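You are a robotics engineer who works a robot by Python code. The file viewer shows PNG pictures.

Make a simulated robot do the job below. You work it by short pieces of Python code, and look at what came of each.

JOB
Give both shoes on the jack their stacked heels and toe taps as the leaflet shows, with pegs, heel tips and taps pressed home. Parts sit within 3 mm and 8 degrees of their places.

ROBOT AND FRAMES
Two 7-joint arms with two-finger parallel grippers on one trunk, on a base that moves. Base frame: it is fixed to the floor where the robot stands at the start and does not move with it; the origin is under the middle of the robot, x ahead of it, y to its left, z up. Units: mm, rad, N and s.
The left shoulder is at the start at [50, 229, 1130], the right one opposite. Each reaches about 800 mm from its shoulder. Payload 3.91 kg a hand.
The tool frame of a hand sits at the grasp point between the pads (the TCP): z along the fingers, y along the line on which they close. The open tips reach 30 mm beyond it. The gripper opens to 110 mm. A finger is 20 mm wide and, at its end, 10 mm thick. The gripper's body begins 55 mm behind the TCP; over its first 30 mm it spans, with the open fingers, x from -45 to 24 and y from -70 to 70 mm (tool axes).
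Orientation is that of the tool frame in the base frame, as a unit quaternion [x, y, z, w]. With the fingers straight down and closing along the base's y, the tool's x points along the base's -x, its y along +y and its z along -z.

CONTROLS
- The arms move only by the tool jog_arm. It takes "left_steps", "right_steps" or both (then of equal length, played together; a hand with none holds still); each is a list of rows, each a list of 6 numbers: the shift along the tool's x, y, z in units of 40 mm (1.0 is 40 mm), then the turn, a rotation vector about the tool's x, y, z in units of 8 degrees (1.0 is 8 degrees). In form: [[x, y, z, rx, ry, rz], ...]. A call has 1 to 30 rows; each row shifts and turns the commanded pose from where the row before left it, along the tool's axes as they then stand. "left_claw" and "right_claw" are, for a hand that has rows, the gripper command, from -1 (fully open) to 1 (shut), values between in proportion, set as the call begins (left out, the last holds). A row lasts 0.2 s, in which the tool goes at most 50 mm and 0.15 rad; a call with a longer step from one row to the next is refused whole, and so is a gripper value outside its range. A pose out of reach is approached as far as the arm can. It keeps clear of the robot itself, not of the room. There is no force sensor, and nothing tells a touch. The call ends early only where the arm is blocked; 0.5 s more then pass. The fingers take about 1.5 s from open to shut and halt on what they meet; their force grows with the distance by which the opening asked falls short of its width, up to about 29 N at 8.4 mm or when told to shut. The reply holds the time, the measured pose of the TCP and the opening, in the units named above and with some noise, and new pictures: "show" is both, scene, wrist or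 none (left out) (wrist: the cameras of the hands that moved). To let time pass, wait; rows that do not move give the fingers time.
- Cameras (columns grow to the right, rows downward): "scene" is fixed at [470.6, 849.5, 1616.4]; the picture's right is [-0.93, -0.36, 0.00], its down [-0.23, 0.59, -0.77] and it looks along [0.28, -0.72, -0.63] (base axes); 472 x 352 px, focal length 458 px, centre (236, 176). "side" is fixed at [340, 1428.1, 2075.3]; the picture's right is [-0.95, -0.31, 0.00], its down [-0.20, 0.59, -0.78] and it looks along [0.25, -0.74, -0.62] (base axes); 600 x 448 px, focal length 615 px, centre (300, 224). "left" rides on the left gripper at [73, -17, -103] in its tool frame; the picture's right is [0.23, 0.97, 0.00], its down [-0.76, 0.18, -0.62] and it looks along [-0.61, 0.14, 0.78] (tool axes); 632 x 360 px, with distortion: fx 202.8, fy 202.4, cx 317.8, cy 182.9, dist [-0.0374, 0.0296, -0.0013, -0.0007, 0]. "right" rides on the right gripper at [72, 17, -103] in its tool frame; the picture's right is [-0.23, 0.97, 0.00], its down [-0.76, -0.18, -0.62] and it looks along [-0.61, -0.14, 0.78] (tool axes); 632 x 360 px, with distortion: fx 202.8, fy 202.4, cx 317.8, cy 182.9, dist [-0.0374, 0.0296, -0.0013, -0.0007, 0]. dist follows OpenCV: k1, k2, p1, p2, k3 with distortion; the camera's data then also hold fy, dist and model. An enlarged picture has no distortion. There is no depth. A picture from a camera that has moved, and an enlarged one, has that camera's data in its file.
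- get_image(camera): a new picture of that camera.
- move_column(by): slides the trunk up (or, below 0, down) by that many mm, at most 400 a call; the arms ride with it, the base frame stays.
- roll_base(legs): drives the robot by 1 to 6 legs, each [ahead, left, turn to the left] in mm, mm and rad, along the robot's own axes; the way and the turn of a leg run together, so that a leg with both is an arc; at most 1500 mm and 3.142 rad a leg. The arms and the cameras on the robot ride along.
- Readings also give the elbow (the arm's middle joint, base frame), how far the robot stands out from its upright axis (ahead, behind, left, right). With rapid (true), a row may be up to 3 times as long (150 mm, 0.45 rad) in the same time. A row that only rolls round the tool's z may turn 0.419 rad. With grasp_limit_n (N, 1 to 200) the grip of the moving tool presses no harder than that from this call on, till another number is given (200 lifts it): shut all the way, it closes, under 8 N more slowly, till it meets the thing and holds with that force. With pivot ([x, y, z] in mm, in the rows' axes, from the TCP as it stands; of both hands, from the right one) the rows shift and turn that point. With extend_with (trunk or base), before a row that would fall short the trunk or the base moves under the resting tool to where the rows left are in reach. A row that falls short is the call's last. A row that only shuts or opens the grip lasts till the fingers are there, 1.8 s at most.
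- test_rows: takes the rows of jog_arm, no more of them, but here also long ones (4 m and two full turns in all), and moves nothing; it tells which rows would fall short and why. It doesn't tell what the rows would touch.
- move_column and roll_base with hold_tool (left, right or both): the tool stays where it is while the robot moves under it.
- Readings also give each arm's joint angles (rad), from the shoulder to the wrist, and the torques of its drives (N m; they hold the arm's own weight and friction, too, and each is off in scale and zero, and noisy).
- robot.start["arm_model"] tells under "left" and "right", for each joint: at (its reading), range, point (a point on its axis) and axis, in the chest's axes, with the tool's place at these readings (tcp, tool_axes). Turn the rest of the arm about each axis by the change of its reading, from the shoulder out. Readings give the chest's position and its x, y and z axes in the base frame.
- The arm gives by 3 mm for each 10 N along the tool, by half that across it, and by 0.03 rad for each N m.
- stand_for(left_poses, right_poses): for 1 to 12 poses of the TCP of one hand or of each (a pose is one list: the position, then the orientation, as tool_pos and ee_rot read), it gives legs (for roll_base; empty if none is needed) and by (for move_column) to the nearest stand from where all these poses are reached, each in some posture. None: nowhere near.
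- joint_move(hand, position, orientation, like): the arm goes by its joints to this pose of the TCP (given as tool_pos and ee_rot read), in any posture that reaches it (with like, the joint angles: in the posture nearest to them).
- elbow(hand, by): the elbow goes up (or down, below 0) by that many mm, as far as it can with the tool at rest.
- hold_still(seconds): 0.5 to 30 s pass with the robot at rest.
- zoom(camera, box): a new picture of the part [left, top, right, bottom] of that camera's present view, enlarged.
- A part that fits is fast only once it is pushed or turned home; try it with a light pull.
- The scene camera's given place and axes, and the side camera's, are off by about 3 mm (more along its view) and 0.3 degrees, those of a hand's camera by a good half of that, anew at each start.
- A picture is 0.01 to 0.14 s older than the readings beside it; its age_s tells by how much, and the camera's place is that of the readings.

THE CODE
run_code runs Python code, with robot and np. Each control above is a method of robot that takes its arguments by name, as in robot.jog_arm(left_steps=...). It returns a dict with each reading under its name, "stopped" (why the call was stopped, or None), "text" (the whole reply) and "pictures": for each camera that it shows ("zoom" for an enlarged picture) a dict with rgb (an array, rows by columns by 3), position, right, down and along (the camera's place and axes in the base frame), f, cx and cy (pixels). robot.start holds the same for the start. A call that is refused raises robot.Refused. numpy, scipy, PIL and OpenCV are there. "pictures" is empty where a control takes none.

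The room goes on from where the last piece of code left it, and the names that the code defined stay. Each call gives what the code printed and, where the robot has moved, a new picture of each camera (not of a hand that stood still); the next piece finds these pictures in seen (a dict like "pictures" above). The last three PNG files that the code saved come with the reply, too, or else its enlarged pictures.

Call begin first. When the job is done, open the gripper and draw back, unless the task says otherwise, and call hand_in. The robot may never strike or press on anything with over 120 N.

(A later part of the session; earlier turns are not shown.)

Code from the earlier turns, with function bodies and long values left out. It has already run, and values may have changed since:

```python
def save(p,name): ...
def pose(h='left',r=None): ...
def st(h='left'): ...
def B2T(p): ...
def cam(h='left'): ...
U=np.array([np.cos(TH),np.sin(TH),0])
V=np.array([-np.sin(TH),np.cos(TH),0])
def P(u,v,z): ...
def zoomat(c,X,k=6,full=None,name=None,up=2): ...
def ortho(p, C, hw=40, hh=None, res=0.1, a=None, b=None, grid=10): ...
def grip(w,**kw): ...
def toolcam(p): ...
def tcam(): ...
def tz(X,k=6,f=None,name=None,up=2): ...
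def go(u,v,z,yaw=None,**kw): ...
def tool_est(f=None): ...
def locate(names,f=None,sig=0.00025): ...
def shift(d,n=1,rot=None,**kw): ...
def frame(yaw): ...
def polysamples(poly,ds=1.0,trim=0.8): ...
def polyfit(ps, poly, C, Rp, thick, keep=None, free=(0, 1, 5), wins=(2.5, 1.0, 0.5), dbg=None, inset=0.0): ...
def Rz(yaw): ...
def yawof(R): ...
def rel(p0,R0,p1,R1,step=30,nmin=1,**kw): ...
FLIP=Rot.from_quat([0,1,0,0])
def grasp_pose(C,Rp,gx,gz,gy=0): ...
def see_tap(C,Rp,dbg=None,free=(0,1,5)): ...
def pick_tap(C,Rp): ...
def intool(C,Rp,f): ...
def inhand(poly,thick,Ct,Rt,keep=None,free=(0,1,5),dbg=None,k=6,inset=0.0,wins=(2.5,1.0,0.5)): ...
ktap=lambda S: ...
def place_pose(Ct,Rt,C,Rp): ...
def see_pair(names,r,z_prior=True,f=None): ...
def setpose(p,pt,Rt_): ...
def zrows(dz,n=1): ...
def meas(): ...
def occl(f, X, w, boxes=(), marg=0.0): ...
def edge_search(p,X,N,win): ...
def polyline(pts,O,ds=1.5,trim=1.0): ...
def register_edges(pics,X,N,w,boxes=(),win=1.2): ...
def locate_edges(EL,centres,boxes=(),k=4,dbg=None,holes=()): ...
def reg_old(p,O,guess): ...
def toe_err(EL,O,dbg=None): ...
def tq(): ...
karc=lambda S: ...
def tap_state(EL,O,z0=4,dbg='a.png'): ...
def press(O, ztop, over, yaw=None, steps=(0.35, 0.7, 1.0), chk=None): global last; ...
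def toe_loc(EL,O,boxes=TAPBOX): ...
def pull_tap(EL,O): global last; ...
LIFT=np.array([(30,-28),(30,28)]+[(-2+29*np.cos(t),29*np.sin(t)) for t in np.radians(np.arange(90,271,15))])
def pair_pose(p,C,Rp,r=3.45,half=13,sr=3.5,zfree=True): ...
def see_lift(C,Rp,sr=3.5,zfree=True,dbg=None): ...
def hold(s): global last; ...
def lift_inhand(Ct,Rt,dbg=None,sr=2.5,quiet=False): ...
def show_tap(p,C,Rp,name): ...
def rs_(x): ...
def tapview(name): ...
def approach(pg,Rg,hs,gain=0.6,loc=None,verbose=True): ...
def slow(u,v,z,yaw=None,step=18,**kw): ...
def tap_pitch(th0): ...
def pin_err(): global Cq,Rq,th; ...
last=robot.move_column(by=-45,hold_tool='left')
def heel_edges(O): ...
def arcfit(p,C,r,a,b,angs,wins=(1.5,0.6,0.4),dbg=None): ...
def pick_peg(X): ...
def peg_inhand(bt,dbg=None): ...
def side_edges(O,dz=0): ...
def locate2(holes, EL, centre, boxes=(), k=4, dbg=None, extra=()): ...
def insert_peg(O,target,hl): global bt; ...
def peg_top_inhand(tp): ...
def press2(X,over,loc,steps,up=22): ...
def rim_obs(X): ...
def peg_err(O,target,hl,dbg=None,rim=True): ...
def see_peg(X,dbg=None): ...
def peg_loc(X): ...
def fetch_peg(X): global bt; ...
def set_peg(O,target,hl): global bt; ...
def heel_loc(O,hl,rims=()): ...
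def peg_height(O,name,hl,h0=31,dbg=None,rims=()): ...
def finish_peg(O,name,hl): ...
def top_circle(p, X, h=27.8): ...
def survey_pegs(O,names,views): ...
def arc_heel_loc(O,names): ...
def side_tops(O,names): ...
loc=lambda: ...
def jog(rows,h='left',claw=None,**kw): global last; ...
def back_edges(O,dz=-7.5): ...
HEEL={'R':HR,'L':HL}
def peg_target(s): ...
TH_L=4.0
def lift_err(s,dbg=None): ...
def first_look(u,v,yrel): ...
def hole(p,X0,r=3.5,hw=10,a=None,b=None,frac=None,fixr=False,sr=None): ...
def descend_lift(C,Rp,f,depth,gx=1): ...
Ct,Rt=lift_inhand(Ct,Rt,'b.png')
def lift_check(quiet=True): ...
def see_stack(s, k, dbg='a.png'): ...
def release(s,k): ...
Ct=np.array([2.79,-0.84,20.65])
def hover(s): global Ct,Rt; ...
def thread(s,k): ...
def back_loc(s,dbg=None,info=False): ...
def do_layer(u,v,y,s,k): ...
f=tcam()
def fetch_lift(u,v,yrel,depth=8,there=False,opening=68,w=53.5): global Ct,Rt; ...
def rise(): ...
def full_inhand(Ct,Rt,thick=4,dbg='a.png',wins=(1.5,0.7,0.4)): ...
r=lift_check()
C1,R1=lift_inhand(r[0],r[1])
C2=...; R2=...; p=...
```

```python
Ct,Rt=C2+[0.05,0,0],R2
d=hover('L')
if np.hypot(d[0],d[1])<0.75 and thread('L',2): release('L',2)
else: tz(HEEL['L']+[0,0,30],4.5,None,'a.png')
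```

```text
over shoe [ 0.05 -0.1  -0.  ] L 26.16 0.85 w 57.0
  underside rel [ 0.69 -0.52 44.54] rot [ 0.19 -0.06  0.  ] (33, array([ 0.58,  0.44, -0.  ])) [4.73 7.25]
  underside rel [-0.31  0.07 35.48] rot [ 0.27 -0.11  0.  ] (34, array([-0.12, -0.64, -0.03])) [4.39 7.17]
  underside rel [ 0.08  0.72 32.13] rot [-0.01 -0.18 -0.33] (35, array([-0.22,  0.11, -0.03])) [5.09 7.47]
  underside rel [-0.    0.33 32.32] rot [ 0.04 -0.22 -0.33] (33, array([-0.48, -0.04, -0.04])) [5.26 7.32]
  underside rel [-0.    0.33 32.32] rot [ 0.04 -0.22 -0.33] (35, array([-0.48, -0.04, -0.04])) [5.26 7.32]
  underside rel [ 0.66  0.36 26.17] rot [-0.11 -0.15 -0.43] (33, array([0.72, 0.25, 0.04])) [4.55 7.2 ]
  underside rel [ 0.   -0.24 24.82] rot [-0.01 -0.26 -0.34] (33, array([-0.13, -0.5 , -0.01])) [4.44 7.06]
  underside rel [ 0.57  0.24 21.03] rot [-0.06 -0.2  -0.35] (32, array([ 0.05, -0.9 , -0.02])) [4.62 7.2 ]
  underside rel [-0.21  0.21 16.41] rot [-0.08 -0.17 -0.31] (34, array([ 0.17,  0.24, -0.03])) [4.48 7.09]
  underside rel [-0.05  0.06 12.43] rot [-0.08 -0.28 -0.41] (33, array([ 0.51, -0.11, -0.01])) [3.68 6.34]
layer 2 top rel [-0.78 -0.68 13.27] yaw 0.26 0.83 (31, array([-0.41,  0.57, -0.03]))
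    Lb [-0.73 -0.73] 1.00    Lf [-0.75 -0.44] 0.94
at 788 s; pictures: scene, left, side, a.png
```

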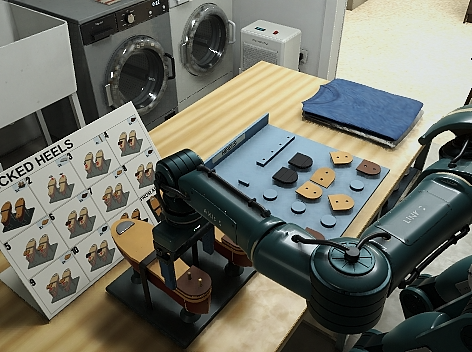

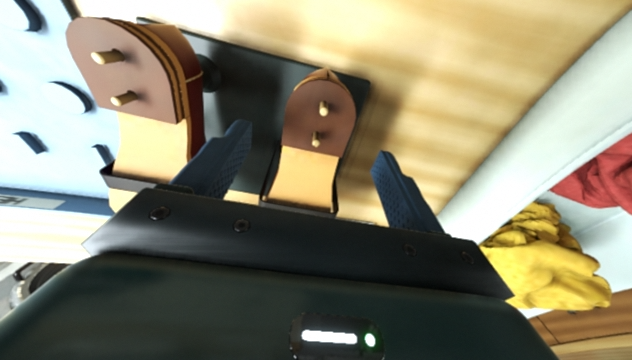

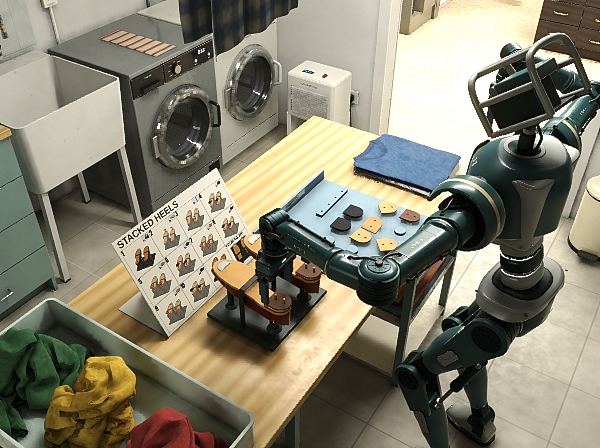

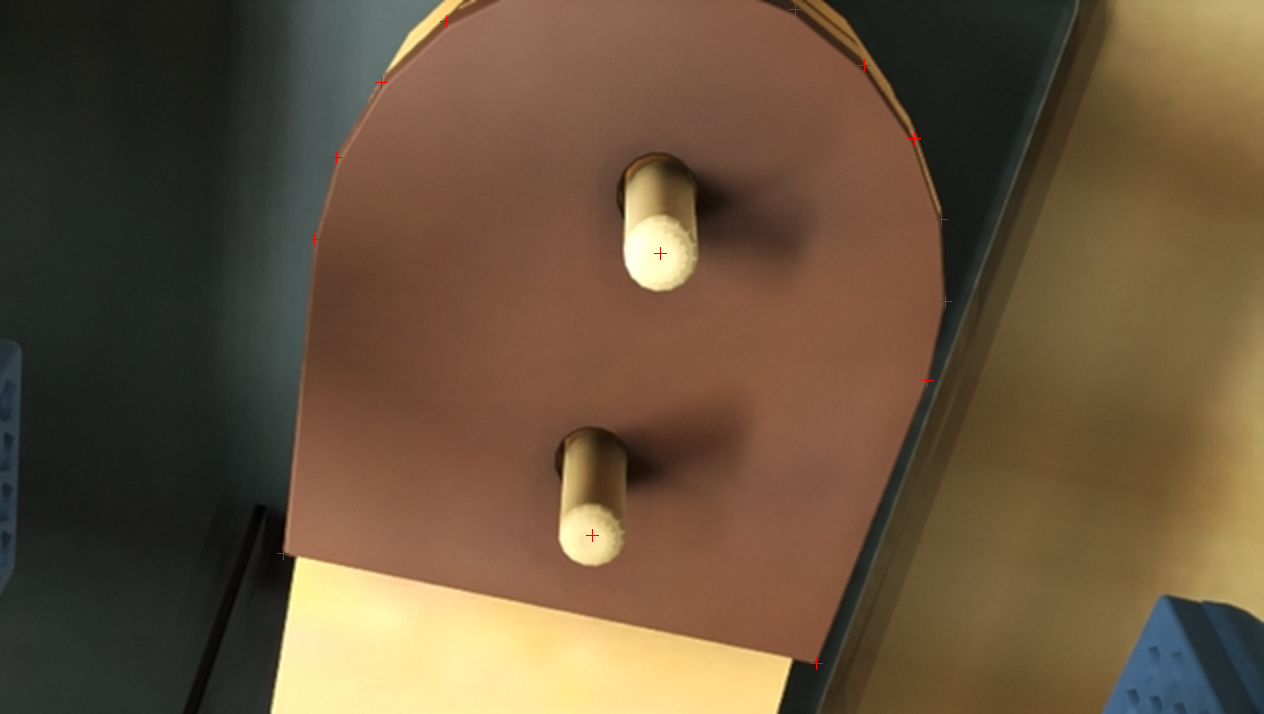

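```python
p=B2T(pose()[0]); go(p[0],p[1],1015); go(624,60,1010,-15,claw=-1); zoomat('scene',HEEL['L']+[0,0,10],8,None,'b.png'); go(634,45,900,-15)
f=tcam(); p=tz(P(624,45,826),2.6,f,'c.png'); save(ortho(p,P(624,45,822.7),90,60,0.15,grid=10),'a.png')
pT3=tz(P(624,81,826.6),4,f); r=pair_pose(pT3,P(624,81,826.6),Rz(-24),sr=6); print(B2T(r[0]),yawof(r[1])+15,r[2:])
C,Rp,e,inl=polyfit(pT3,LIFT,r[0],r[1],4,free=(0,1,2,3,4,5),wins=(1.5,0.7,0.4)); print(B2T(C),np.degrees((Rz(15)*Rp).as_rotvec()),inl)
```

```text
[625.77  85.27 826.08] -6.337866677634505 (np.float64(25.923125131623966), np.float64(1.0))
[627.11  86.55 823.72] [-1.86  0.82 -6.62] 0.8888888888888888
at 794 s; pictures: scene, left, side, b.png, c.png, a.png
```

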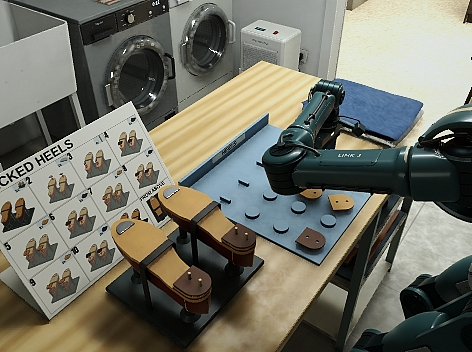

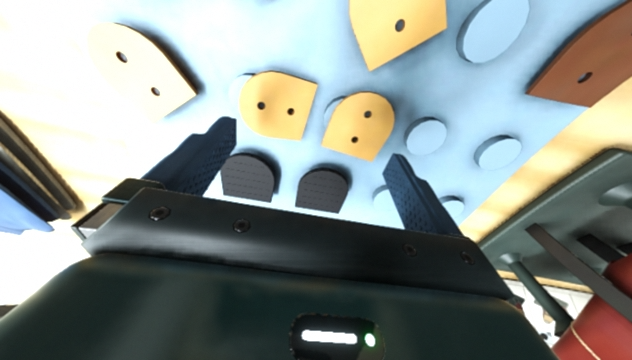

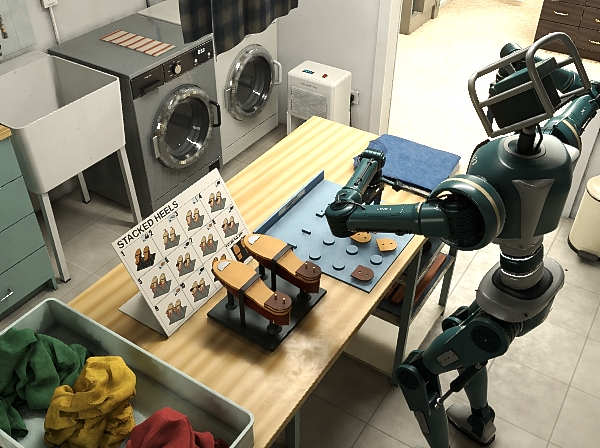

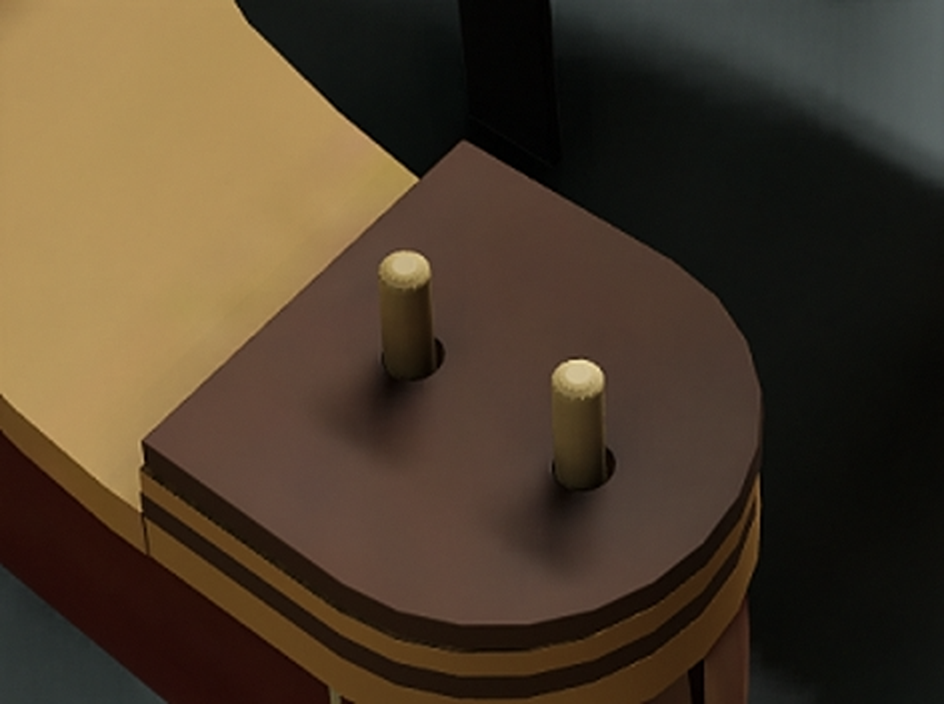

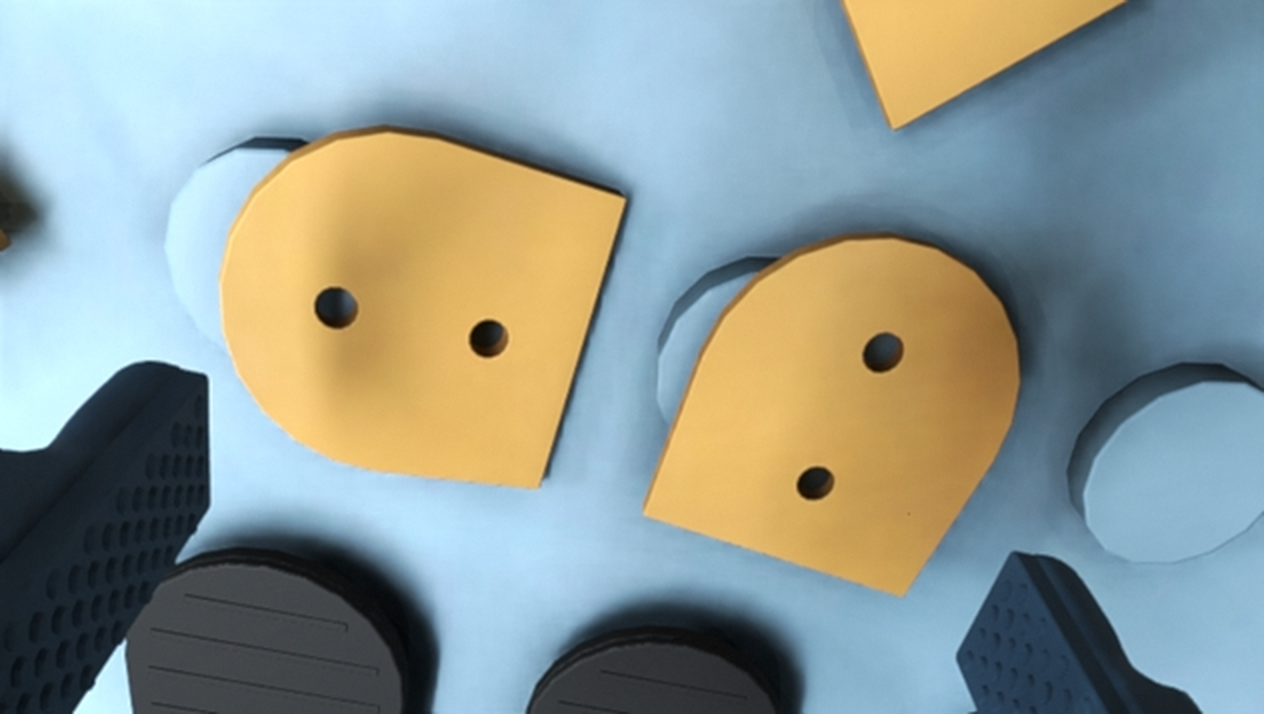

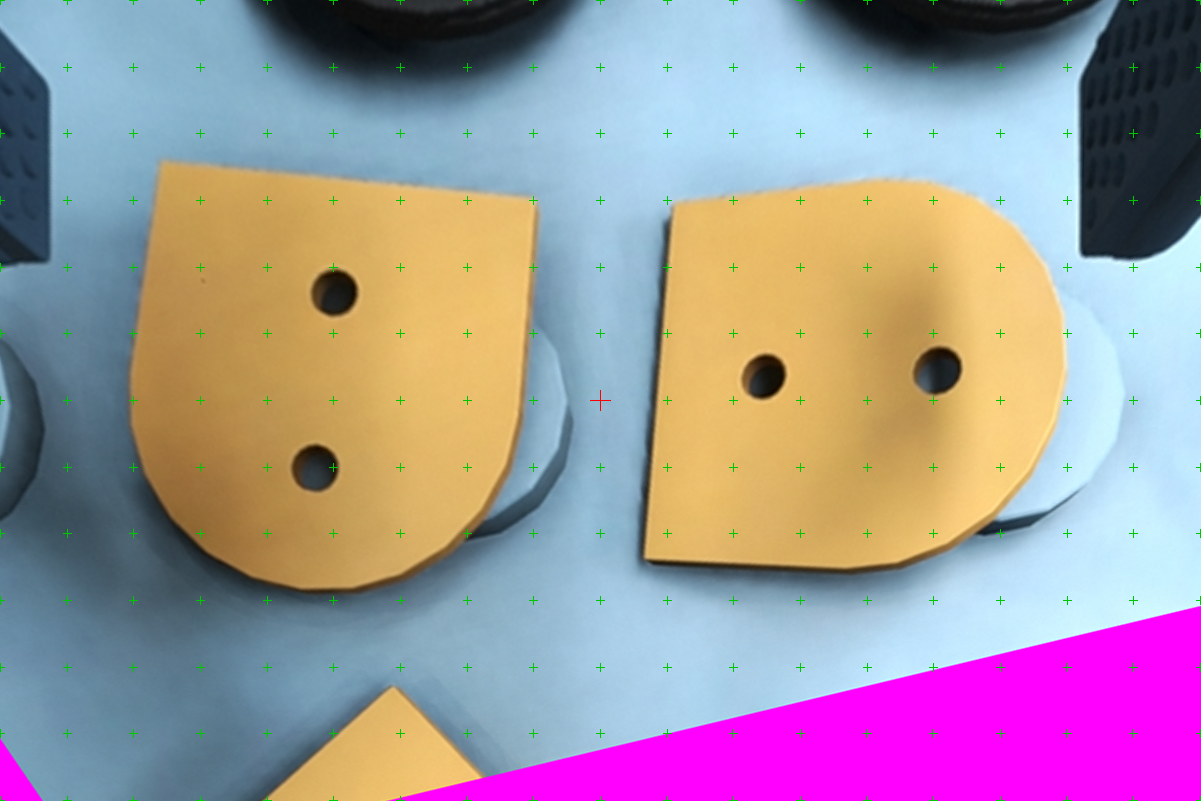

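```python
go(626,85,885,-6-15,claw=1-2*68/110)
C,Rp,f,inl=first_look(626,85,-6); print('lift at',B2T(C),'yaw %.1f'%(yawof(Rp)+15))
C2,R2,e,inl=polyfit([pT3,tz(C,4,f)],LIFT,C,Rp,4,free=(0,1,2,3,4,5),wins=(1.5,0.7,0.4),keep=lambda S:S[:,0]>-40,dbg='a.png'); print(B2T(C2),np.degrees((Rz(15)*R2).as_rotvec()),inl)
print(robot.start['arm_model']['left'])
```

```text
lift at [626.87  84.64 826.45] yaw -6.3
[627.4   84.7  827.33] [-1.19  3.8  -6.43] 0.7098976109215017
{'at': [2.21971, 0.72309, -1.52681, 1.73241, 2.1574, -1.93348, 1.13307], 'range': [[-1.15192, 2.96706], [-0.40143, 2.56563], [-2.56563, 2.56563], [0.03491, 2.51327], [-2.86234, 2.86234], [-2.00713, 2.00713], [-3.00197, 3.00197]], 'point': [[50.0, 164.6, 0.0], [50.0, 229.0, 0.0], [105.6, 290.5, 42.1], [245.2, 419.2, 149.1], [296.7, 348.6, 193.7], [377.8, 176.1, 266.3], [377.9, 176.0, 211.3]], 'axis': [[0.0, -1.0, 0.0], [-0.6043, 0.0, 0.7967], [-0.5973, -0.6617, -0.4531], [0.6269, -0.0329, -0.7784], [-0.3975, 0.8458, -0.3559], [-0.9051, -0.4253, 0.0002], [-0.0003, 0.0012, 1.0]], 'slides': [False, False, False, False, False, False, False], 'tcp': [377.9, 175.9, 76.3], 'tool_axes': [[-1.0, -0.0017, -0.0003], [-0.0017, 1.0, -0.0012], [0.0003, -0.0012, -1.0]]}
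at 794 s; pictures: scene, left, side, a.png
```

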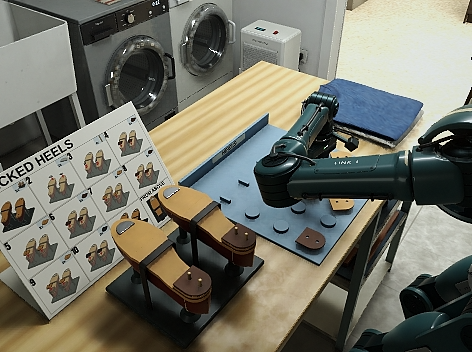

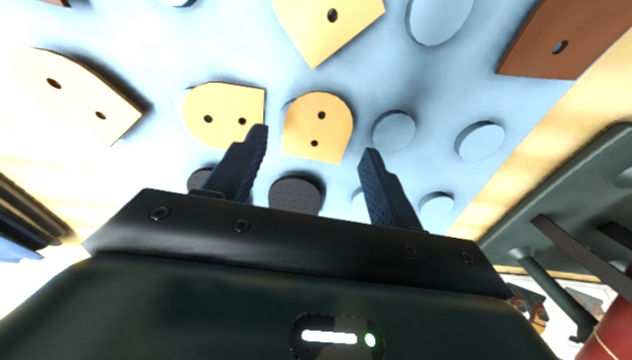

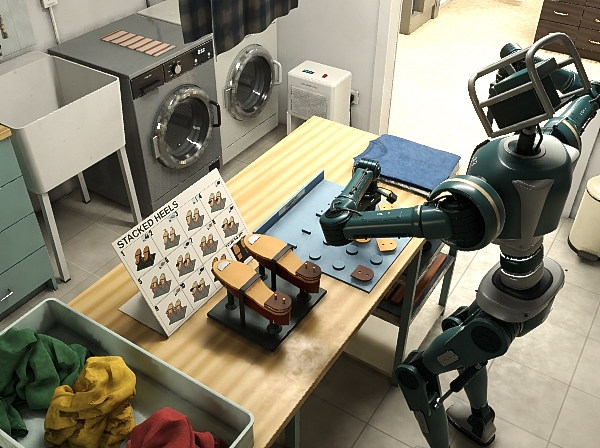

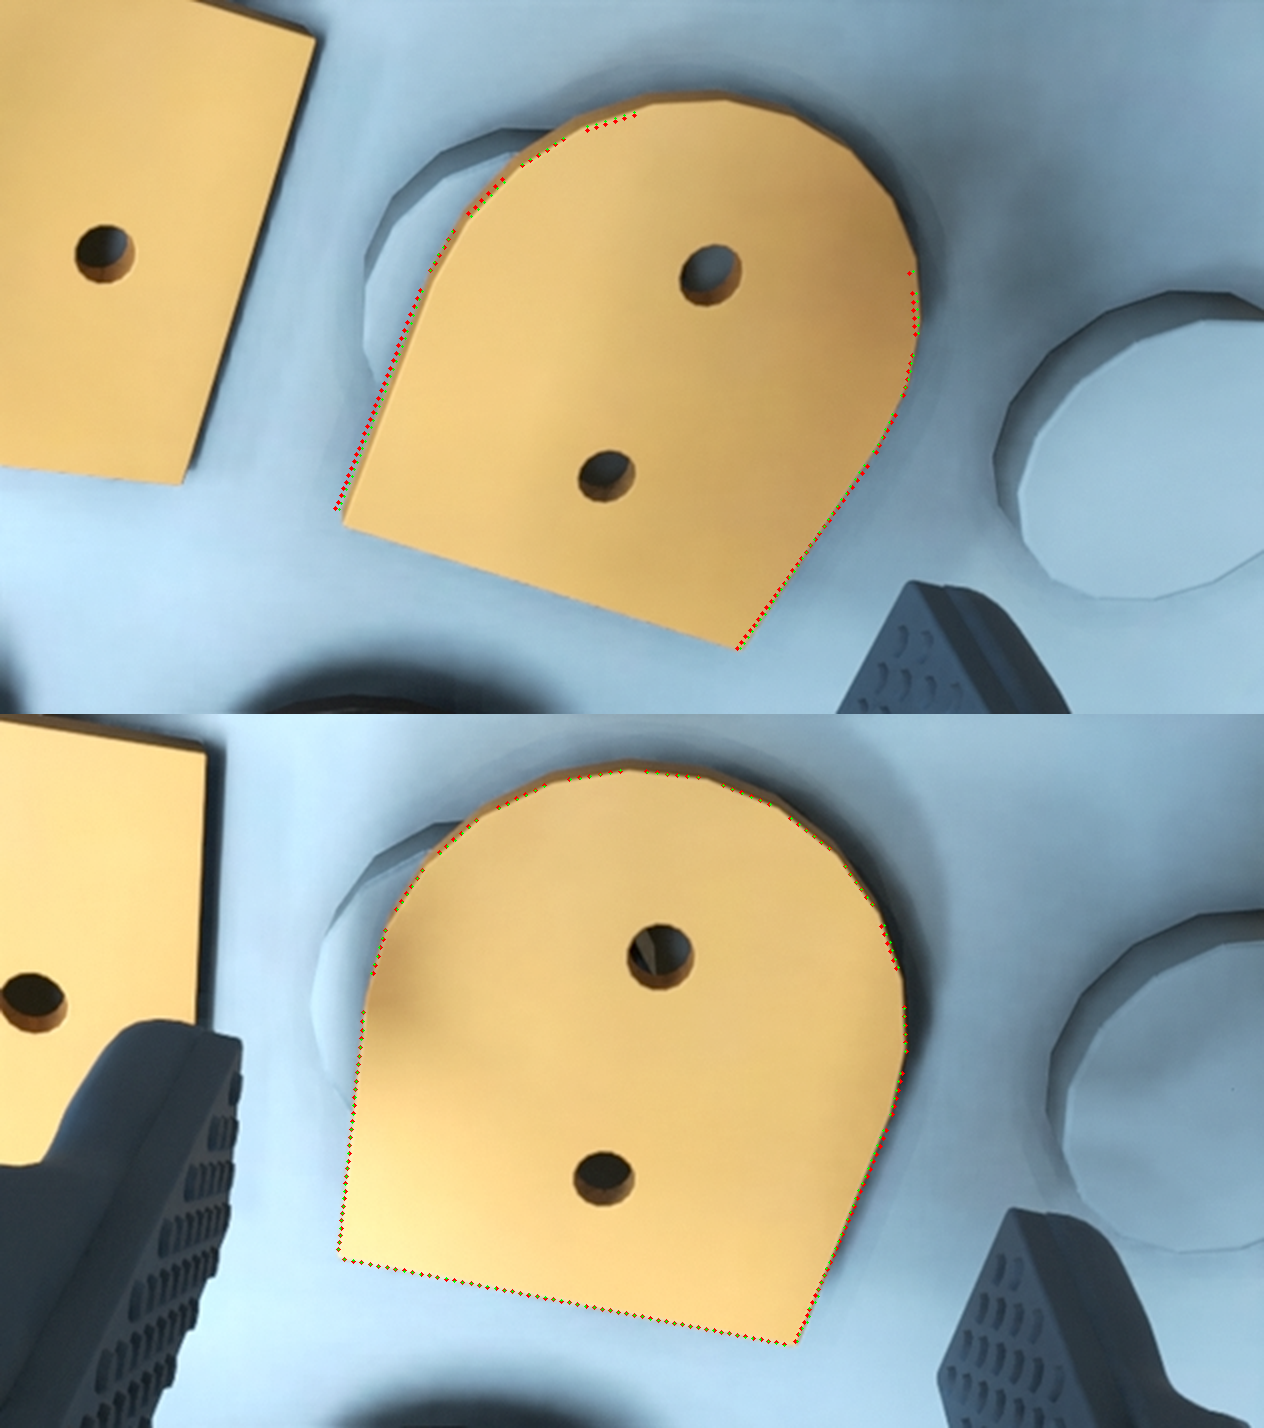

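```python
Ct,Rt=descend_lift(C,Rp,f,2.8,gx=2); print(Ct,B2T(pose()[0]),tq()[[0,2]])
grip(56); print(last['left_grip_width'])
shift(-15*V-2*U,n=5); print(tq()[[0,2]]); grip(68)
f=tcam(); C=f['tool'][0]+f['tool'][1].apply(Ct); Rp=Rz(yawof(f['tool'][1]*Rt)); C,Rp,f,inl=see_lift(C,Rp,dbg='a.png'); print(B2T(C),yawof(Rp)+15,inl)
```

```text
[ 2.81 -0.78 24.22] [629.15  86.48 850.4 ] [12.45  6.77]
57.2
[11.76  6.93]
[624.76  70.29 825.73] -6.2547473806915015 1.0
at 799 s; pictures: scene, left, side, a.png
```

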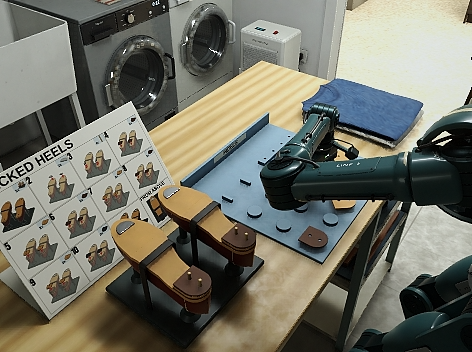

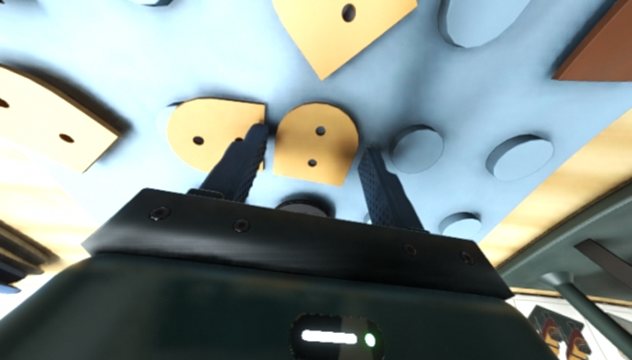

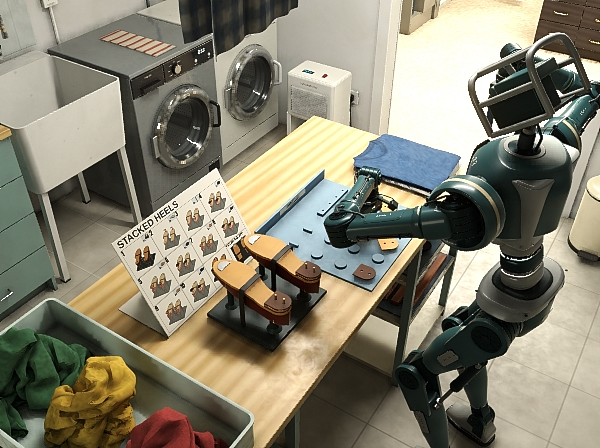

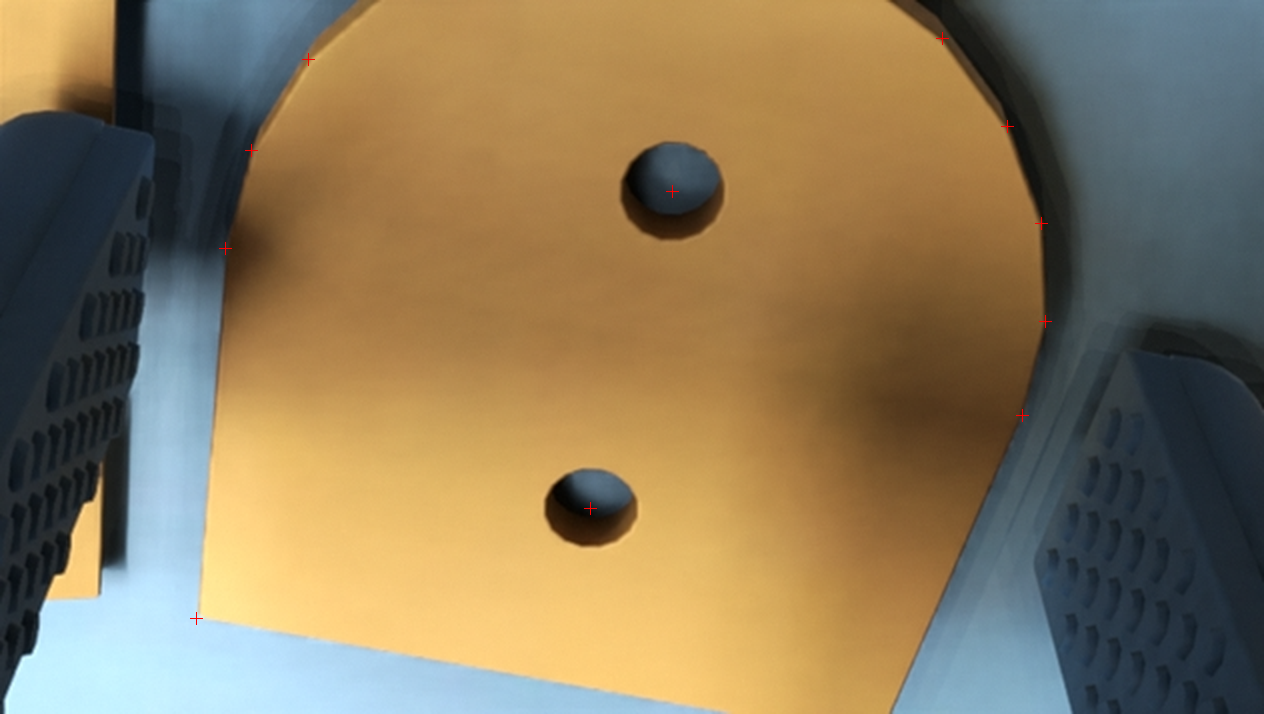

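```python
grip(63); pg,Rg=grasp_pose(C,Rp,2,-7); rel(*f['tool'],pg,Rg,step=4); C,Rp,f,inl=see_lift(C,Rp); Ct,Rt=intool(C,Rp,f); print(Ct,tq()[[0,2]])
grip(54,grasp_limit_n=200); hold(0.6); Ct[1]=-0.6; Ct,Rt=lift_inhand(Ct,Rt); rise(); C2,R2=full_inhand(Ct,Rt)
```

```text
[ 1.97  0.03 20.21] [12.3   6.77]
in hand [ 2.2  -0.78 20.08] [-0.08 -0.03 -0.09] 1.00 w 57.1
3 [-0.03 -0.01 -0.  ] L 26.00 w 57.1
10 [-0.01 -0.02  0.  ] L 25.95 w 57.1
14 [-0.01 -0.02  0.  ] L 25.98 w 57.1
14 [-0.   -0.02  0.  ] L 25.98 w 57.1
14 [ 0.   -0.02  0.  ] L 26.05 w 57.1
20 [-0.03 -0.01 -0.  ] L 25.95 w 57.1
28 [-0.03 -0.01 -0.  ] L 25.96 w 57.1
up [-0.02 -0.02  0.  ] L 25.96 w 57.1
full [ 2.27 -0.74 19.75] [ 0.17  0.92 -0.26] 0.02 1.00
at 810 s; pictures: scene, left, side, a.png
```

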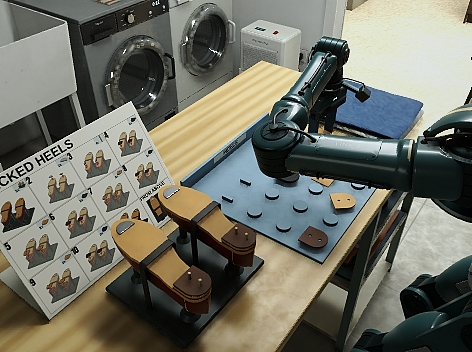

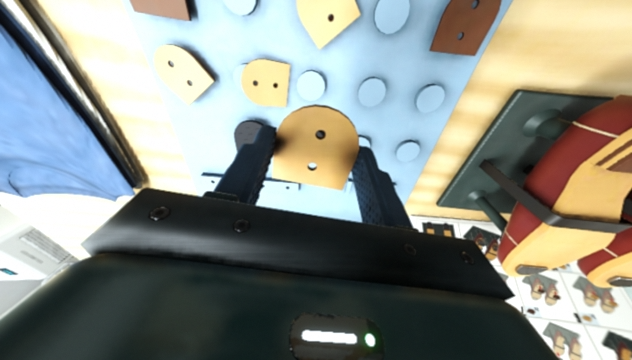

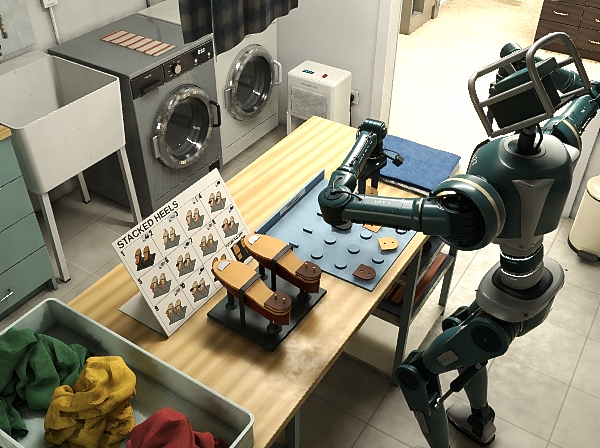

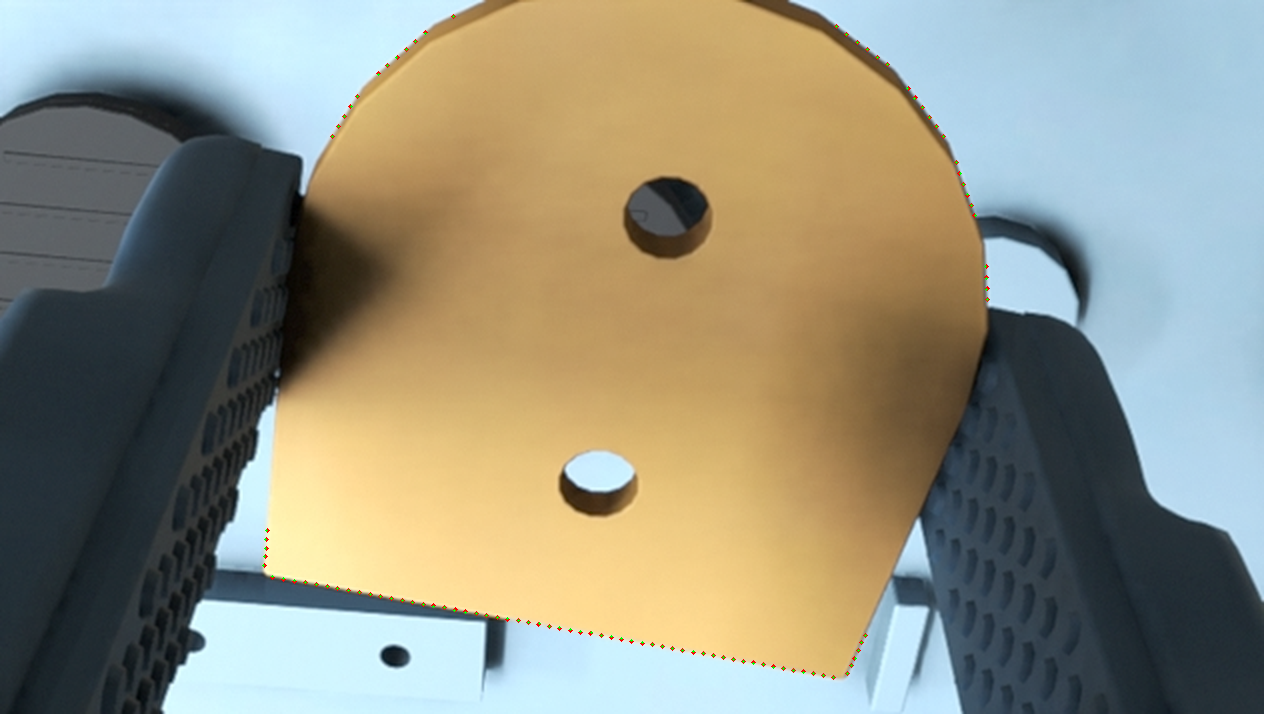

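```python
def thread(s,k):
    d,rv=lift_err(s); zc=d[2]; t0=tq()
    zend=4*k+(27.5-Ct[2]-TH_L)+2.0
    zs=[z for z in [28.6,26.2]+list(np.arange(22,0,-5.0)) if z>zend+1.5]+[zend]
    for i,zt in enumerate(zs):
        lat=[0,0] if i<1 else [-0.4*d[0],-0.4*d[1]]
        if i>=1 and d[2]<zc: zc=zc+0.6*(d[2]-zc)
        shift([lat[0],lat[1],zt-zc],n=2); zc=zt; d,rv=lift_err(s); dq=tq()-t0
        if d[2]-zt>1.8 or dq[2]<-1.3: print('BLOCKED',dq); return False
    return True
def place(s,k):
    d=hover(s)
    if np.hypot(d[0],d[1])<0.75 and thread(s,k): release(s,k); return True
    tz(HEEL[s]+[0,0,30],4.5,None,'a.png'); return False
place('R',3)
```

```text
over shoe [-0.02 -0.06  0.  ] L 25.98 0.90 w 57.1
  underside rel [ 0.41  0.34 43.21] rot [ 0.25 -0.25 -0.01] (30, array([0.23, 0.23, 0.03])) [6.42 6.89]
  underside rel [ 0.11  0.01 35.12] rot [ 0.25 -0.23  0.02] (32, array([ 1.28, -0.12,  0.05])) [6.25 6.76]
  underside rel [ 0.19  0.16 32.29] rot [0.06 0.23 0.05] (31, array([ 0.15, -0.53,  0.03])) [6.47 6.88]
  underside rel [ 0.18  0.16 32.29] rot [0.06 0.23 0.05] (31, array([ 0.15, -0.53,  0.03])) [6.47 6.88]
  underside rel [-0.15  0.03 29.63] rot [0.06 0.18 0.05] (36, array([ 0.33, -0.54,  0.  ])) [6.4  6.87]
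  underside rel [-0.15 -0.94 26.37] rot [0.08 0.21 0.04] (33, array([-0.37,  0.17, -0.  ])) [6.26 6.98]
  underside rel [-1.21  0.09 22.6 ] rot [0.05 0.17 0.07] (33, array([-0.55,  0.8 , -0.01])) [6.11 6.59]
  underside rel [-0.46  0.52 17.32] rot [-0.05  0.2   0.13] (32, array([-0.6 , -0.48, -0.01])) [6.57 6.84]
layer 3 top rel [-0.73  0.27 18.11] yaw -0.73 0.87 (29, array([0.07, 0.32, 0.01]))
    Rb [-0.6  0.8] 0.88    Rf [-0.55 -0.03] 0.85
at 821 s; pictures: scene, left, side, a.png
```

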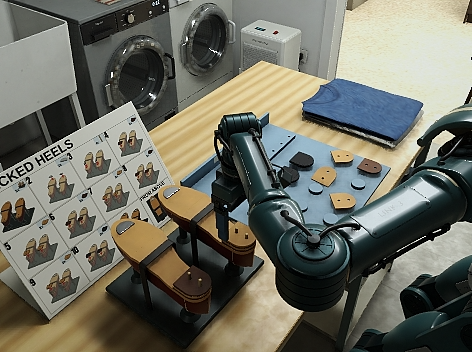

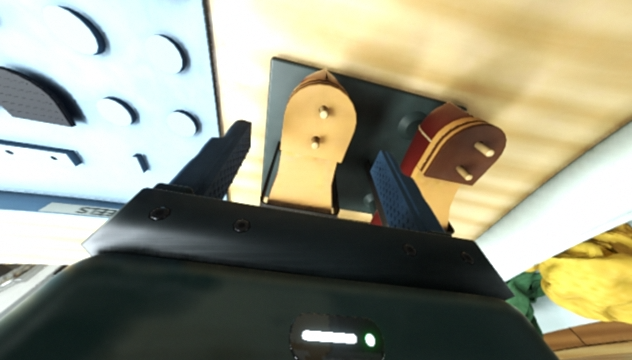

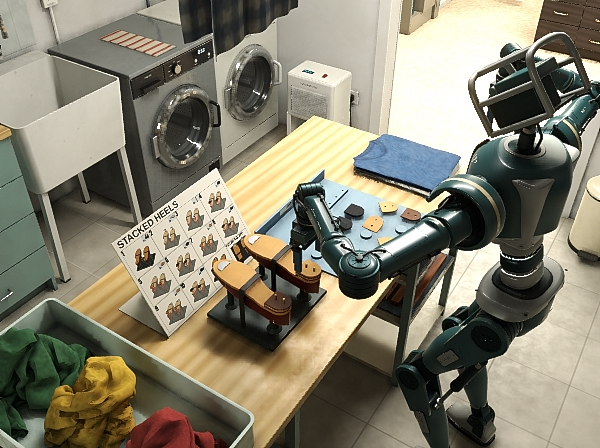

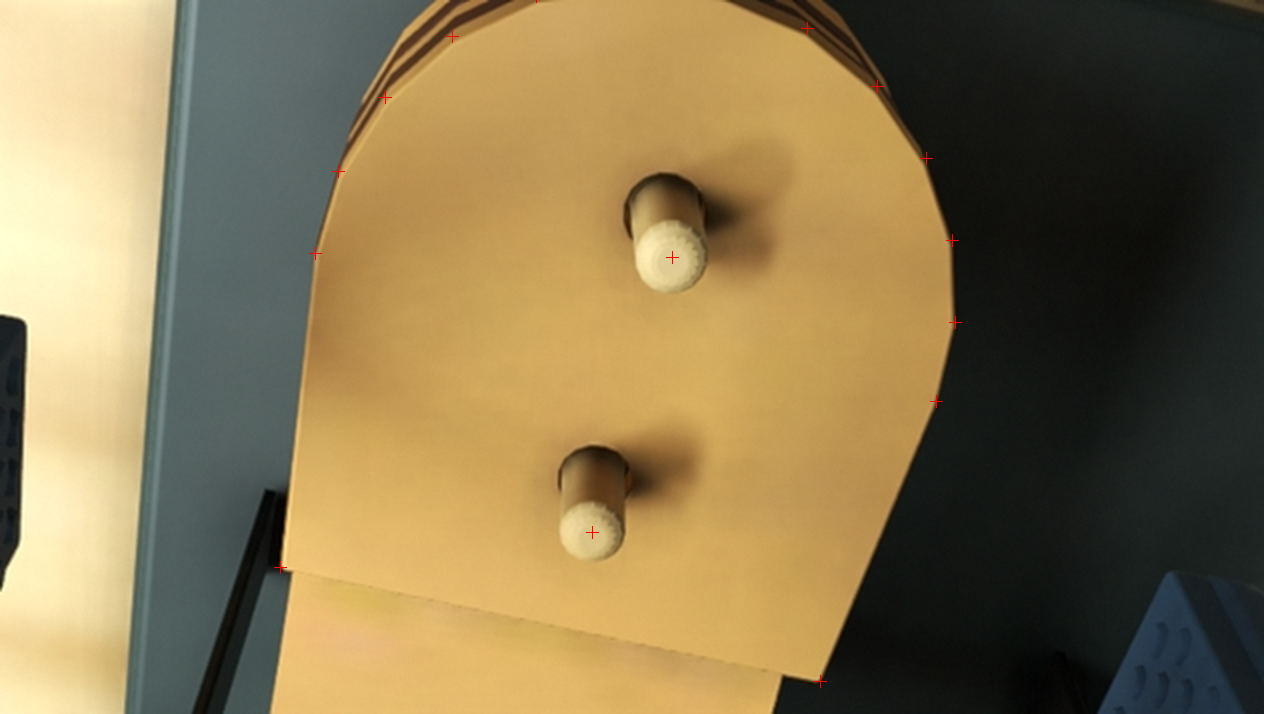

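```python
fetch_lift(541,67,40,depth=7,w=54); zoomat('scene',HEEL['R']+[0,0,10],8,None,'b.png'); C2,R2=full_inhand(Ct,Rt)
```

```text
lift at [539.44  67.51 826.1 ] yaw 42.6
before grip [ 1.54 -0.8  20.18]
in hand [ 1.75 -0.81 20.45] [-0.11 -0.4  -0.29] 0.90 w 56.8
3 [-0.01  0.02 -0.  ] L 25.99 w 56.8
10 [-0.    0.01 -0.  ] L 25.97 w 56.8
14 [-0.02  0.01 -0.  ] L 26.00 w 56.8
14 [-0.01  0.02 -0.  ] L 25.99 w 56.8
14 [-0.    0.01 -0.  ] L 26.00 w 56.8
20 [0.01 0.01 0.  ] L 26.03 w 56.8
28 [0.01 0.01 0.  ] L 26.04 w 56.8
up [0.01 0.01 0.  ] L 26.07 w 56.8
full [ 1.78 -0.81 20.  ] [-0.08  0.92 -0.46] 0.02 0.97
at 838 s; pictures: scene, left, side, b.png, a.png
```

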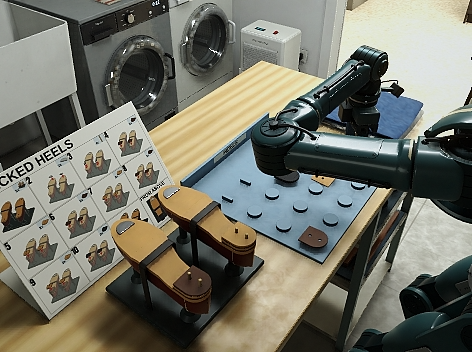

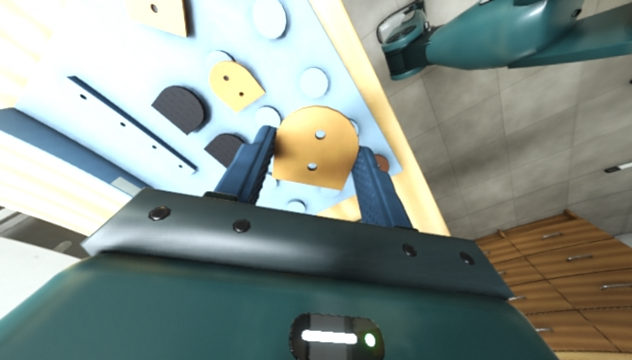

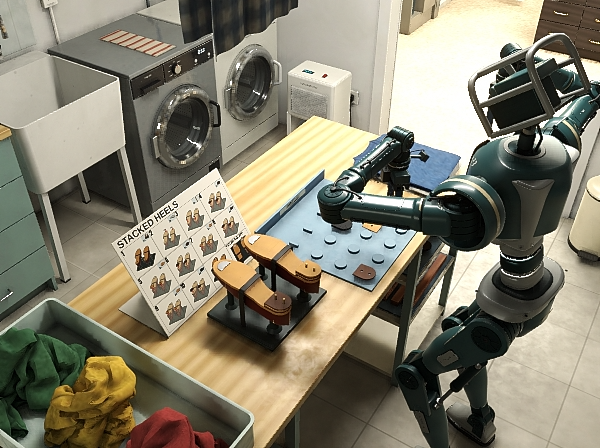

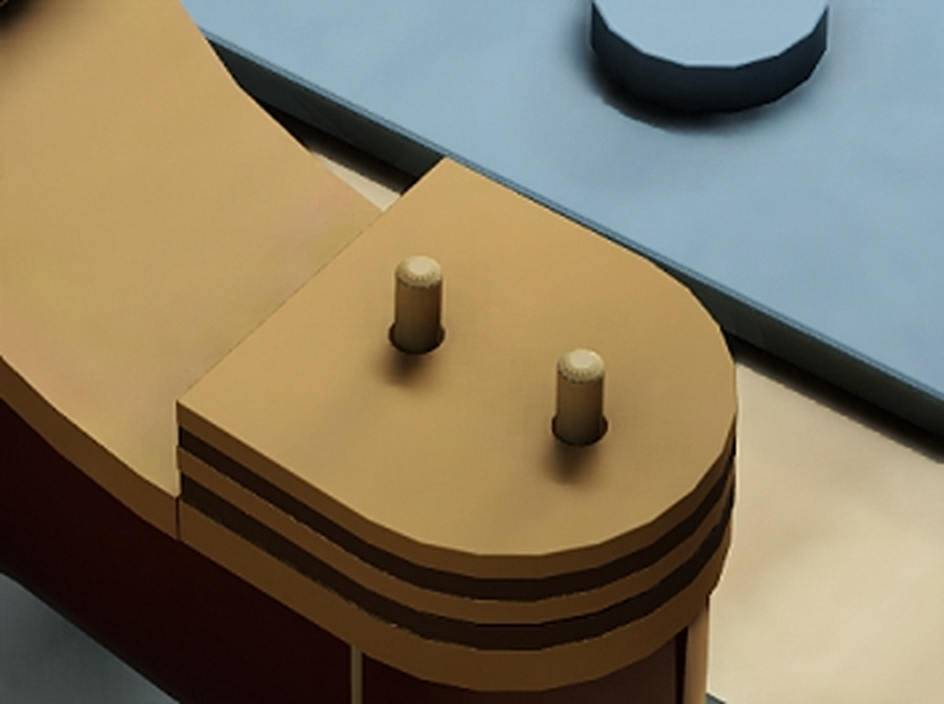

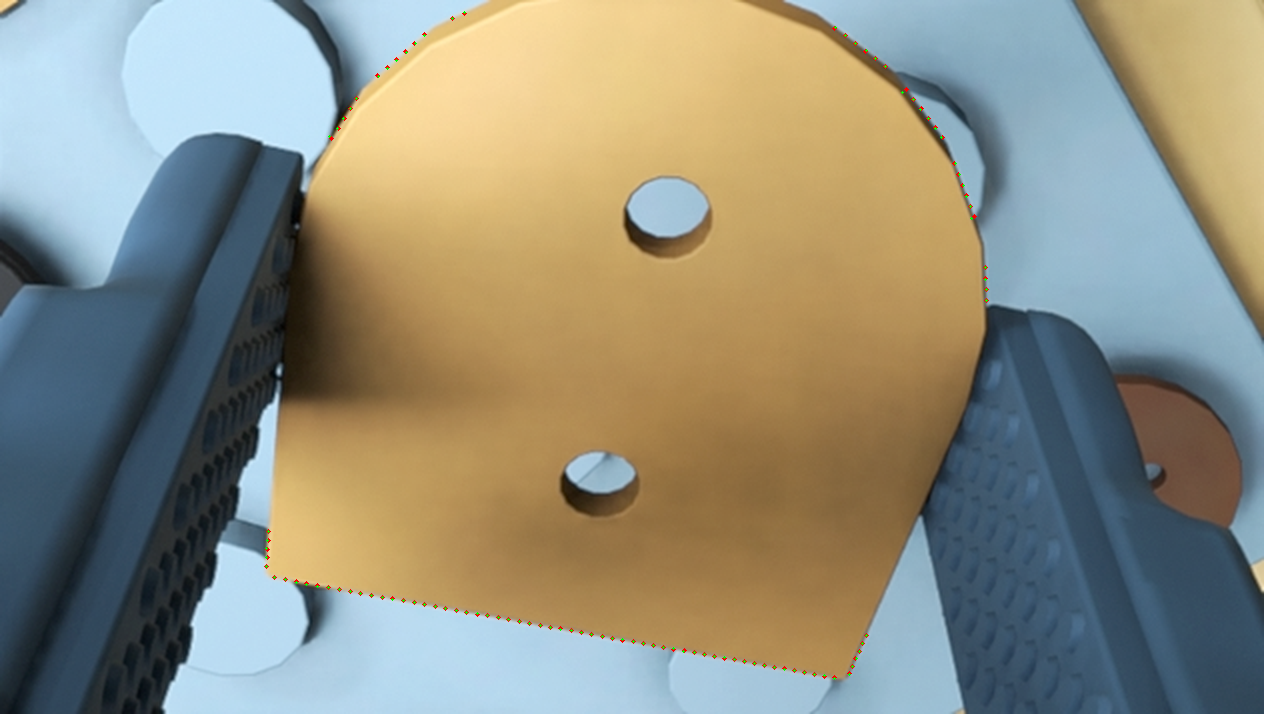

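```python
place('L',3)
```

```text
over shoe [-0.1  -0.03 -0.  ] L 25.96 0.92 w 56.8
  underside rel [-0.43 -0.12 43.89] rot [ 0.07  0.34 -0.34] (33, array([ 0.03, -0.63, -0.01])) [4.96 7.15]
  underside rel [ 0.19  0.23 34.23] rot [-0.01  0.32  0.17] (33, array([-0.17, -0.33, -0.01])) [4.68 7.13]
  underside rel [ 0.95 -0.79 32.45] rot [-0.28 -0.33  0.21] (34, array([0.21, 0.14, 0.  ])) [4.77 7.11]
  underside rel [-0.15  0.73 32.26] rot [-0.28 -0.42  0.16] (31, array([0.54, 0.51, 0.01])) [4.64 7.1 ]
  underside rel [-0.36  0.84 32.13] rot [-0.27 -0.4   0.16] (32, array([0.44, 0.64, 0.  ])) [4.99 7.29]
  underside rel [-0.57 -0.45 32.33] rot [-0.29 -0.32  0.15] (33, array([0.73, 0.19, 0.  ])) [4.61 7.33]
  underside rel [-0.59 -0.56 32.33] rot [-0.3  -0.31  0.16] (31, array([ 0.69, -0.  ,  0.01])) [4.89 7.31]
  underside rel [ 0.1   0.19 31.51] rot [-0.32 -0.38  0.24] (31, array([-0.33, -0.29, -0.01])) [5.19 7.4 ]
  underside rel [ 0.1   0.19 31.51] rot [-0.32 -0.38  0.24] (31, array([-0.33, -0.29, -0.01])) [5.19 7.4 ]
  underside rel [ 1.   -0.52 29.5 ] rot [-0.24 -0.3   0.16] (31, array([-0.57, -0.43, -0.03])) [4.77 7.14]
  underside rel [-0.23 -0.28 27.11] rot [-0.25 -0.34  0.15] (31, array([-0.1 , -0.94, -0.  ])) [4.67 7.06]
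  underside rel [-0.06  0.09 22.75] rot [-0.27 -0.32  0.23] (30, array([0.35, 0.34, 0.01])) [4.61 6.91]
  underside rel [-0.06  0.1  17.44] rot [-0.23 -0.38  0.16] (31, array([ 0.19, -0.62,  0.  ])) [4.66 7.14]
layer 3 top rel [-0.69 -0.54 18.21] yaw 0.81 0.86 (32, array([-0.6 ,  0.38, -0.01]))
    Lb [-0.79 -0.75] 0.85    Lf [-0.74 -0.35] 0.91
at 852 s; pictures: scene, left, side, a.png
```

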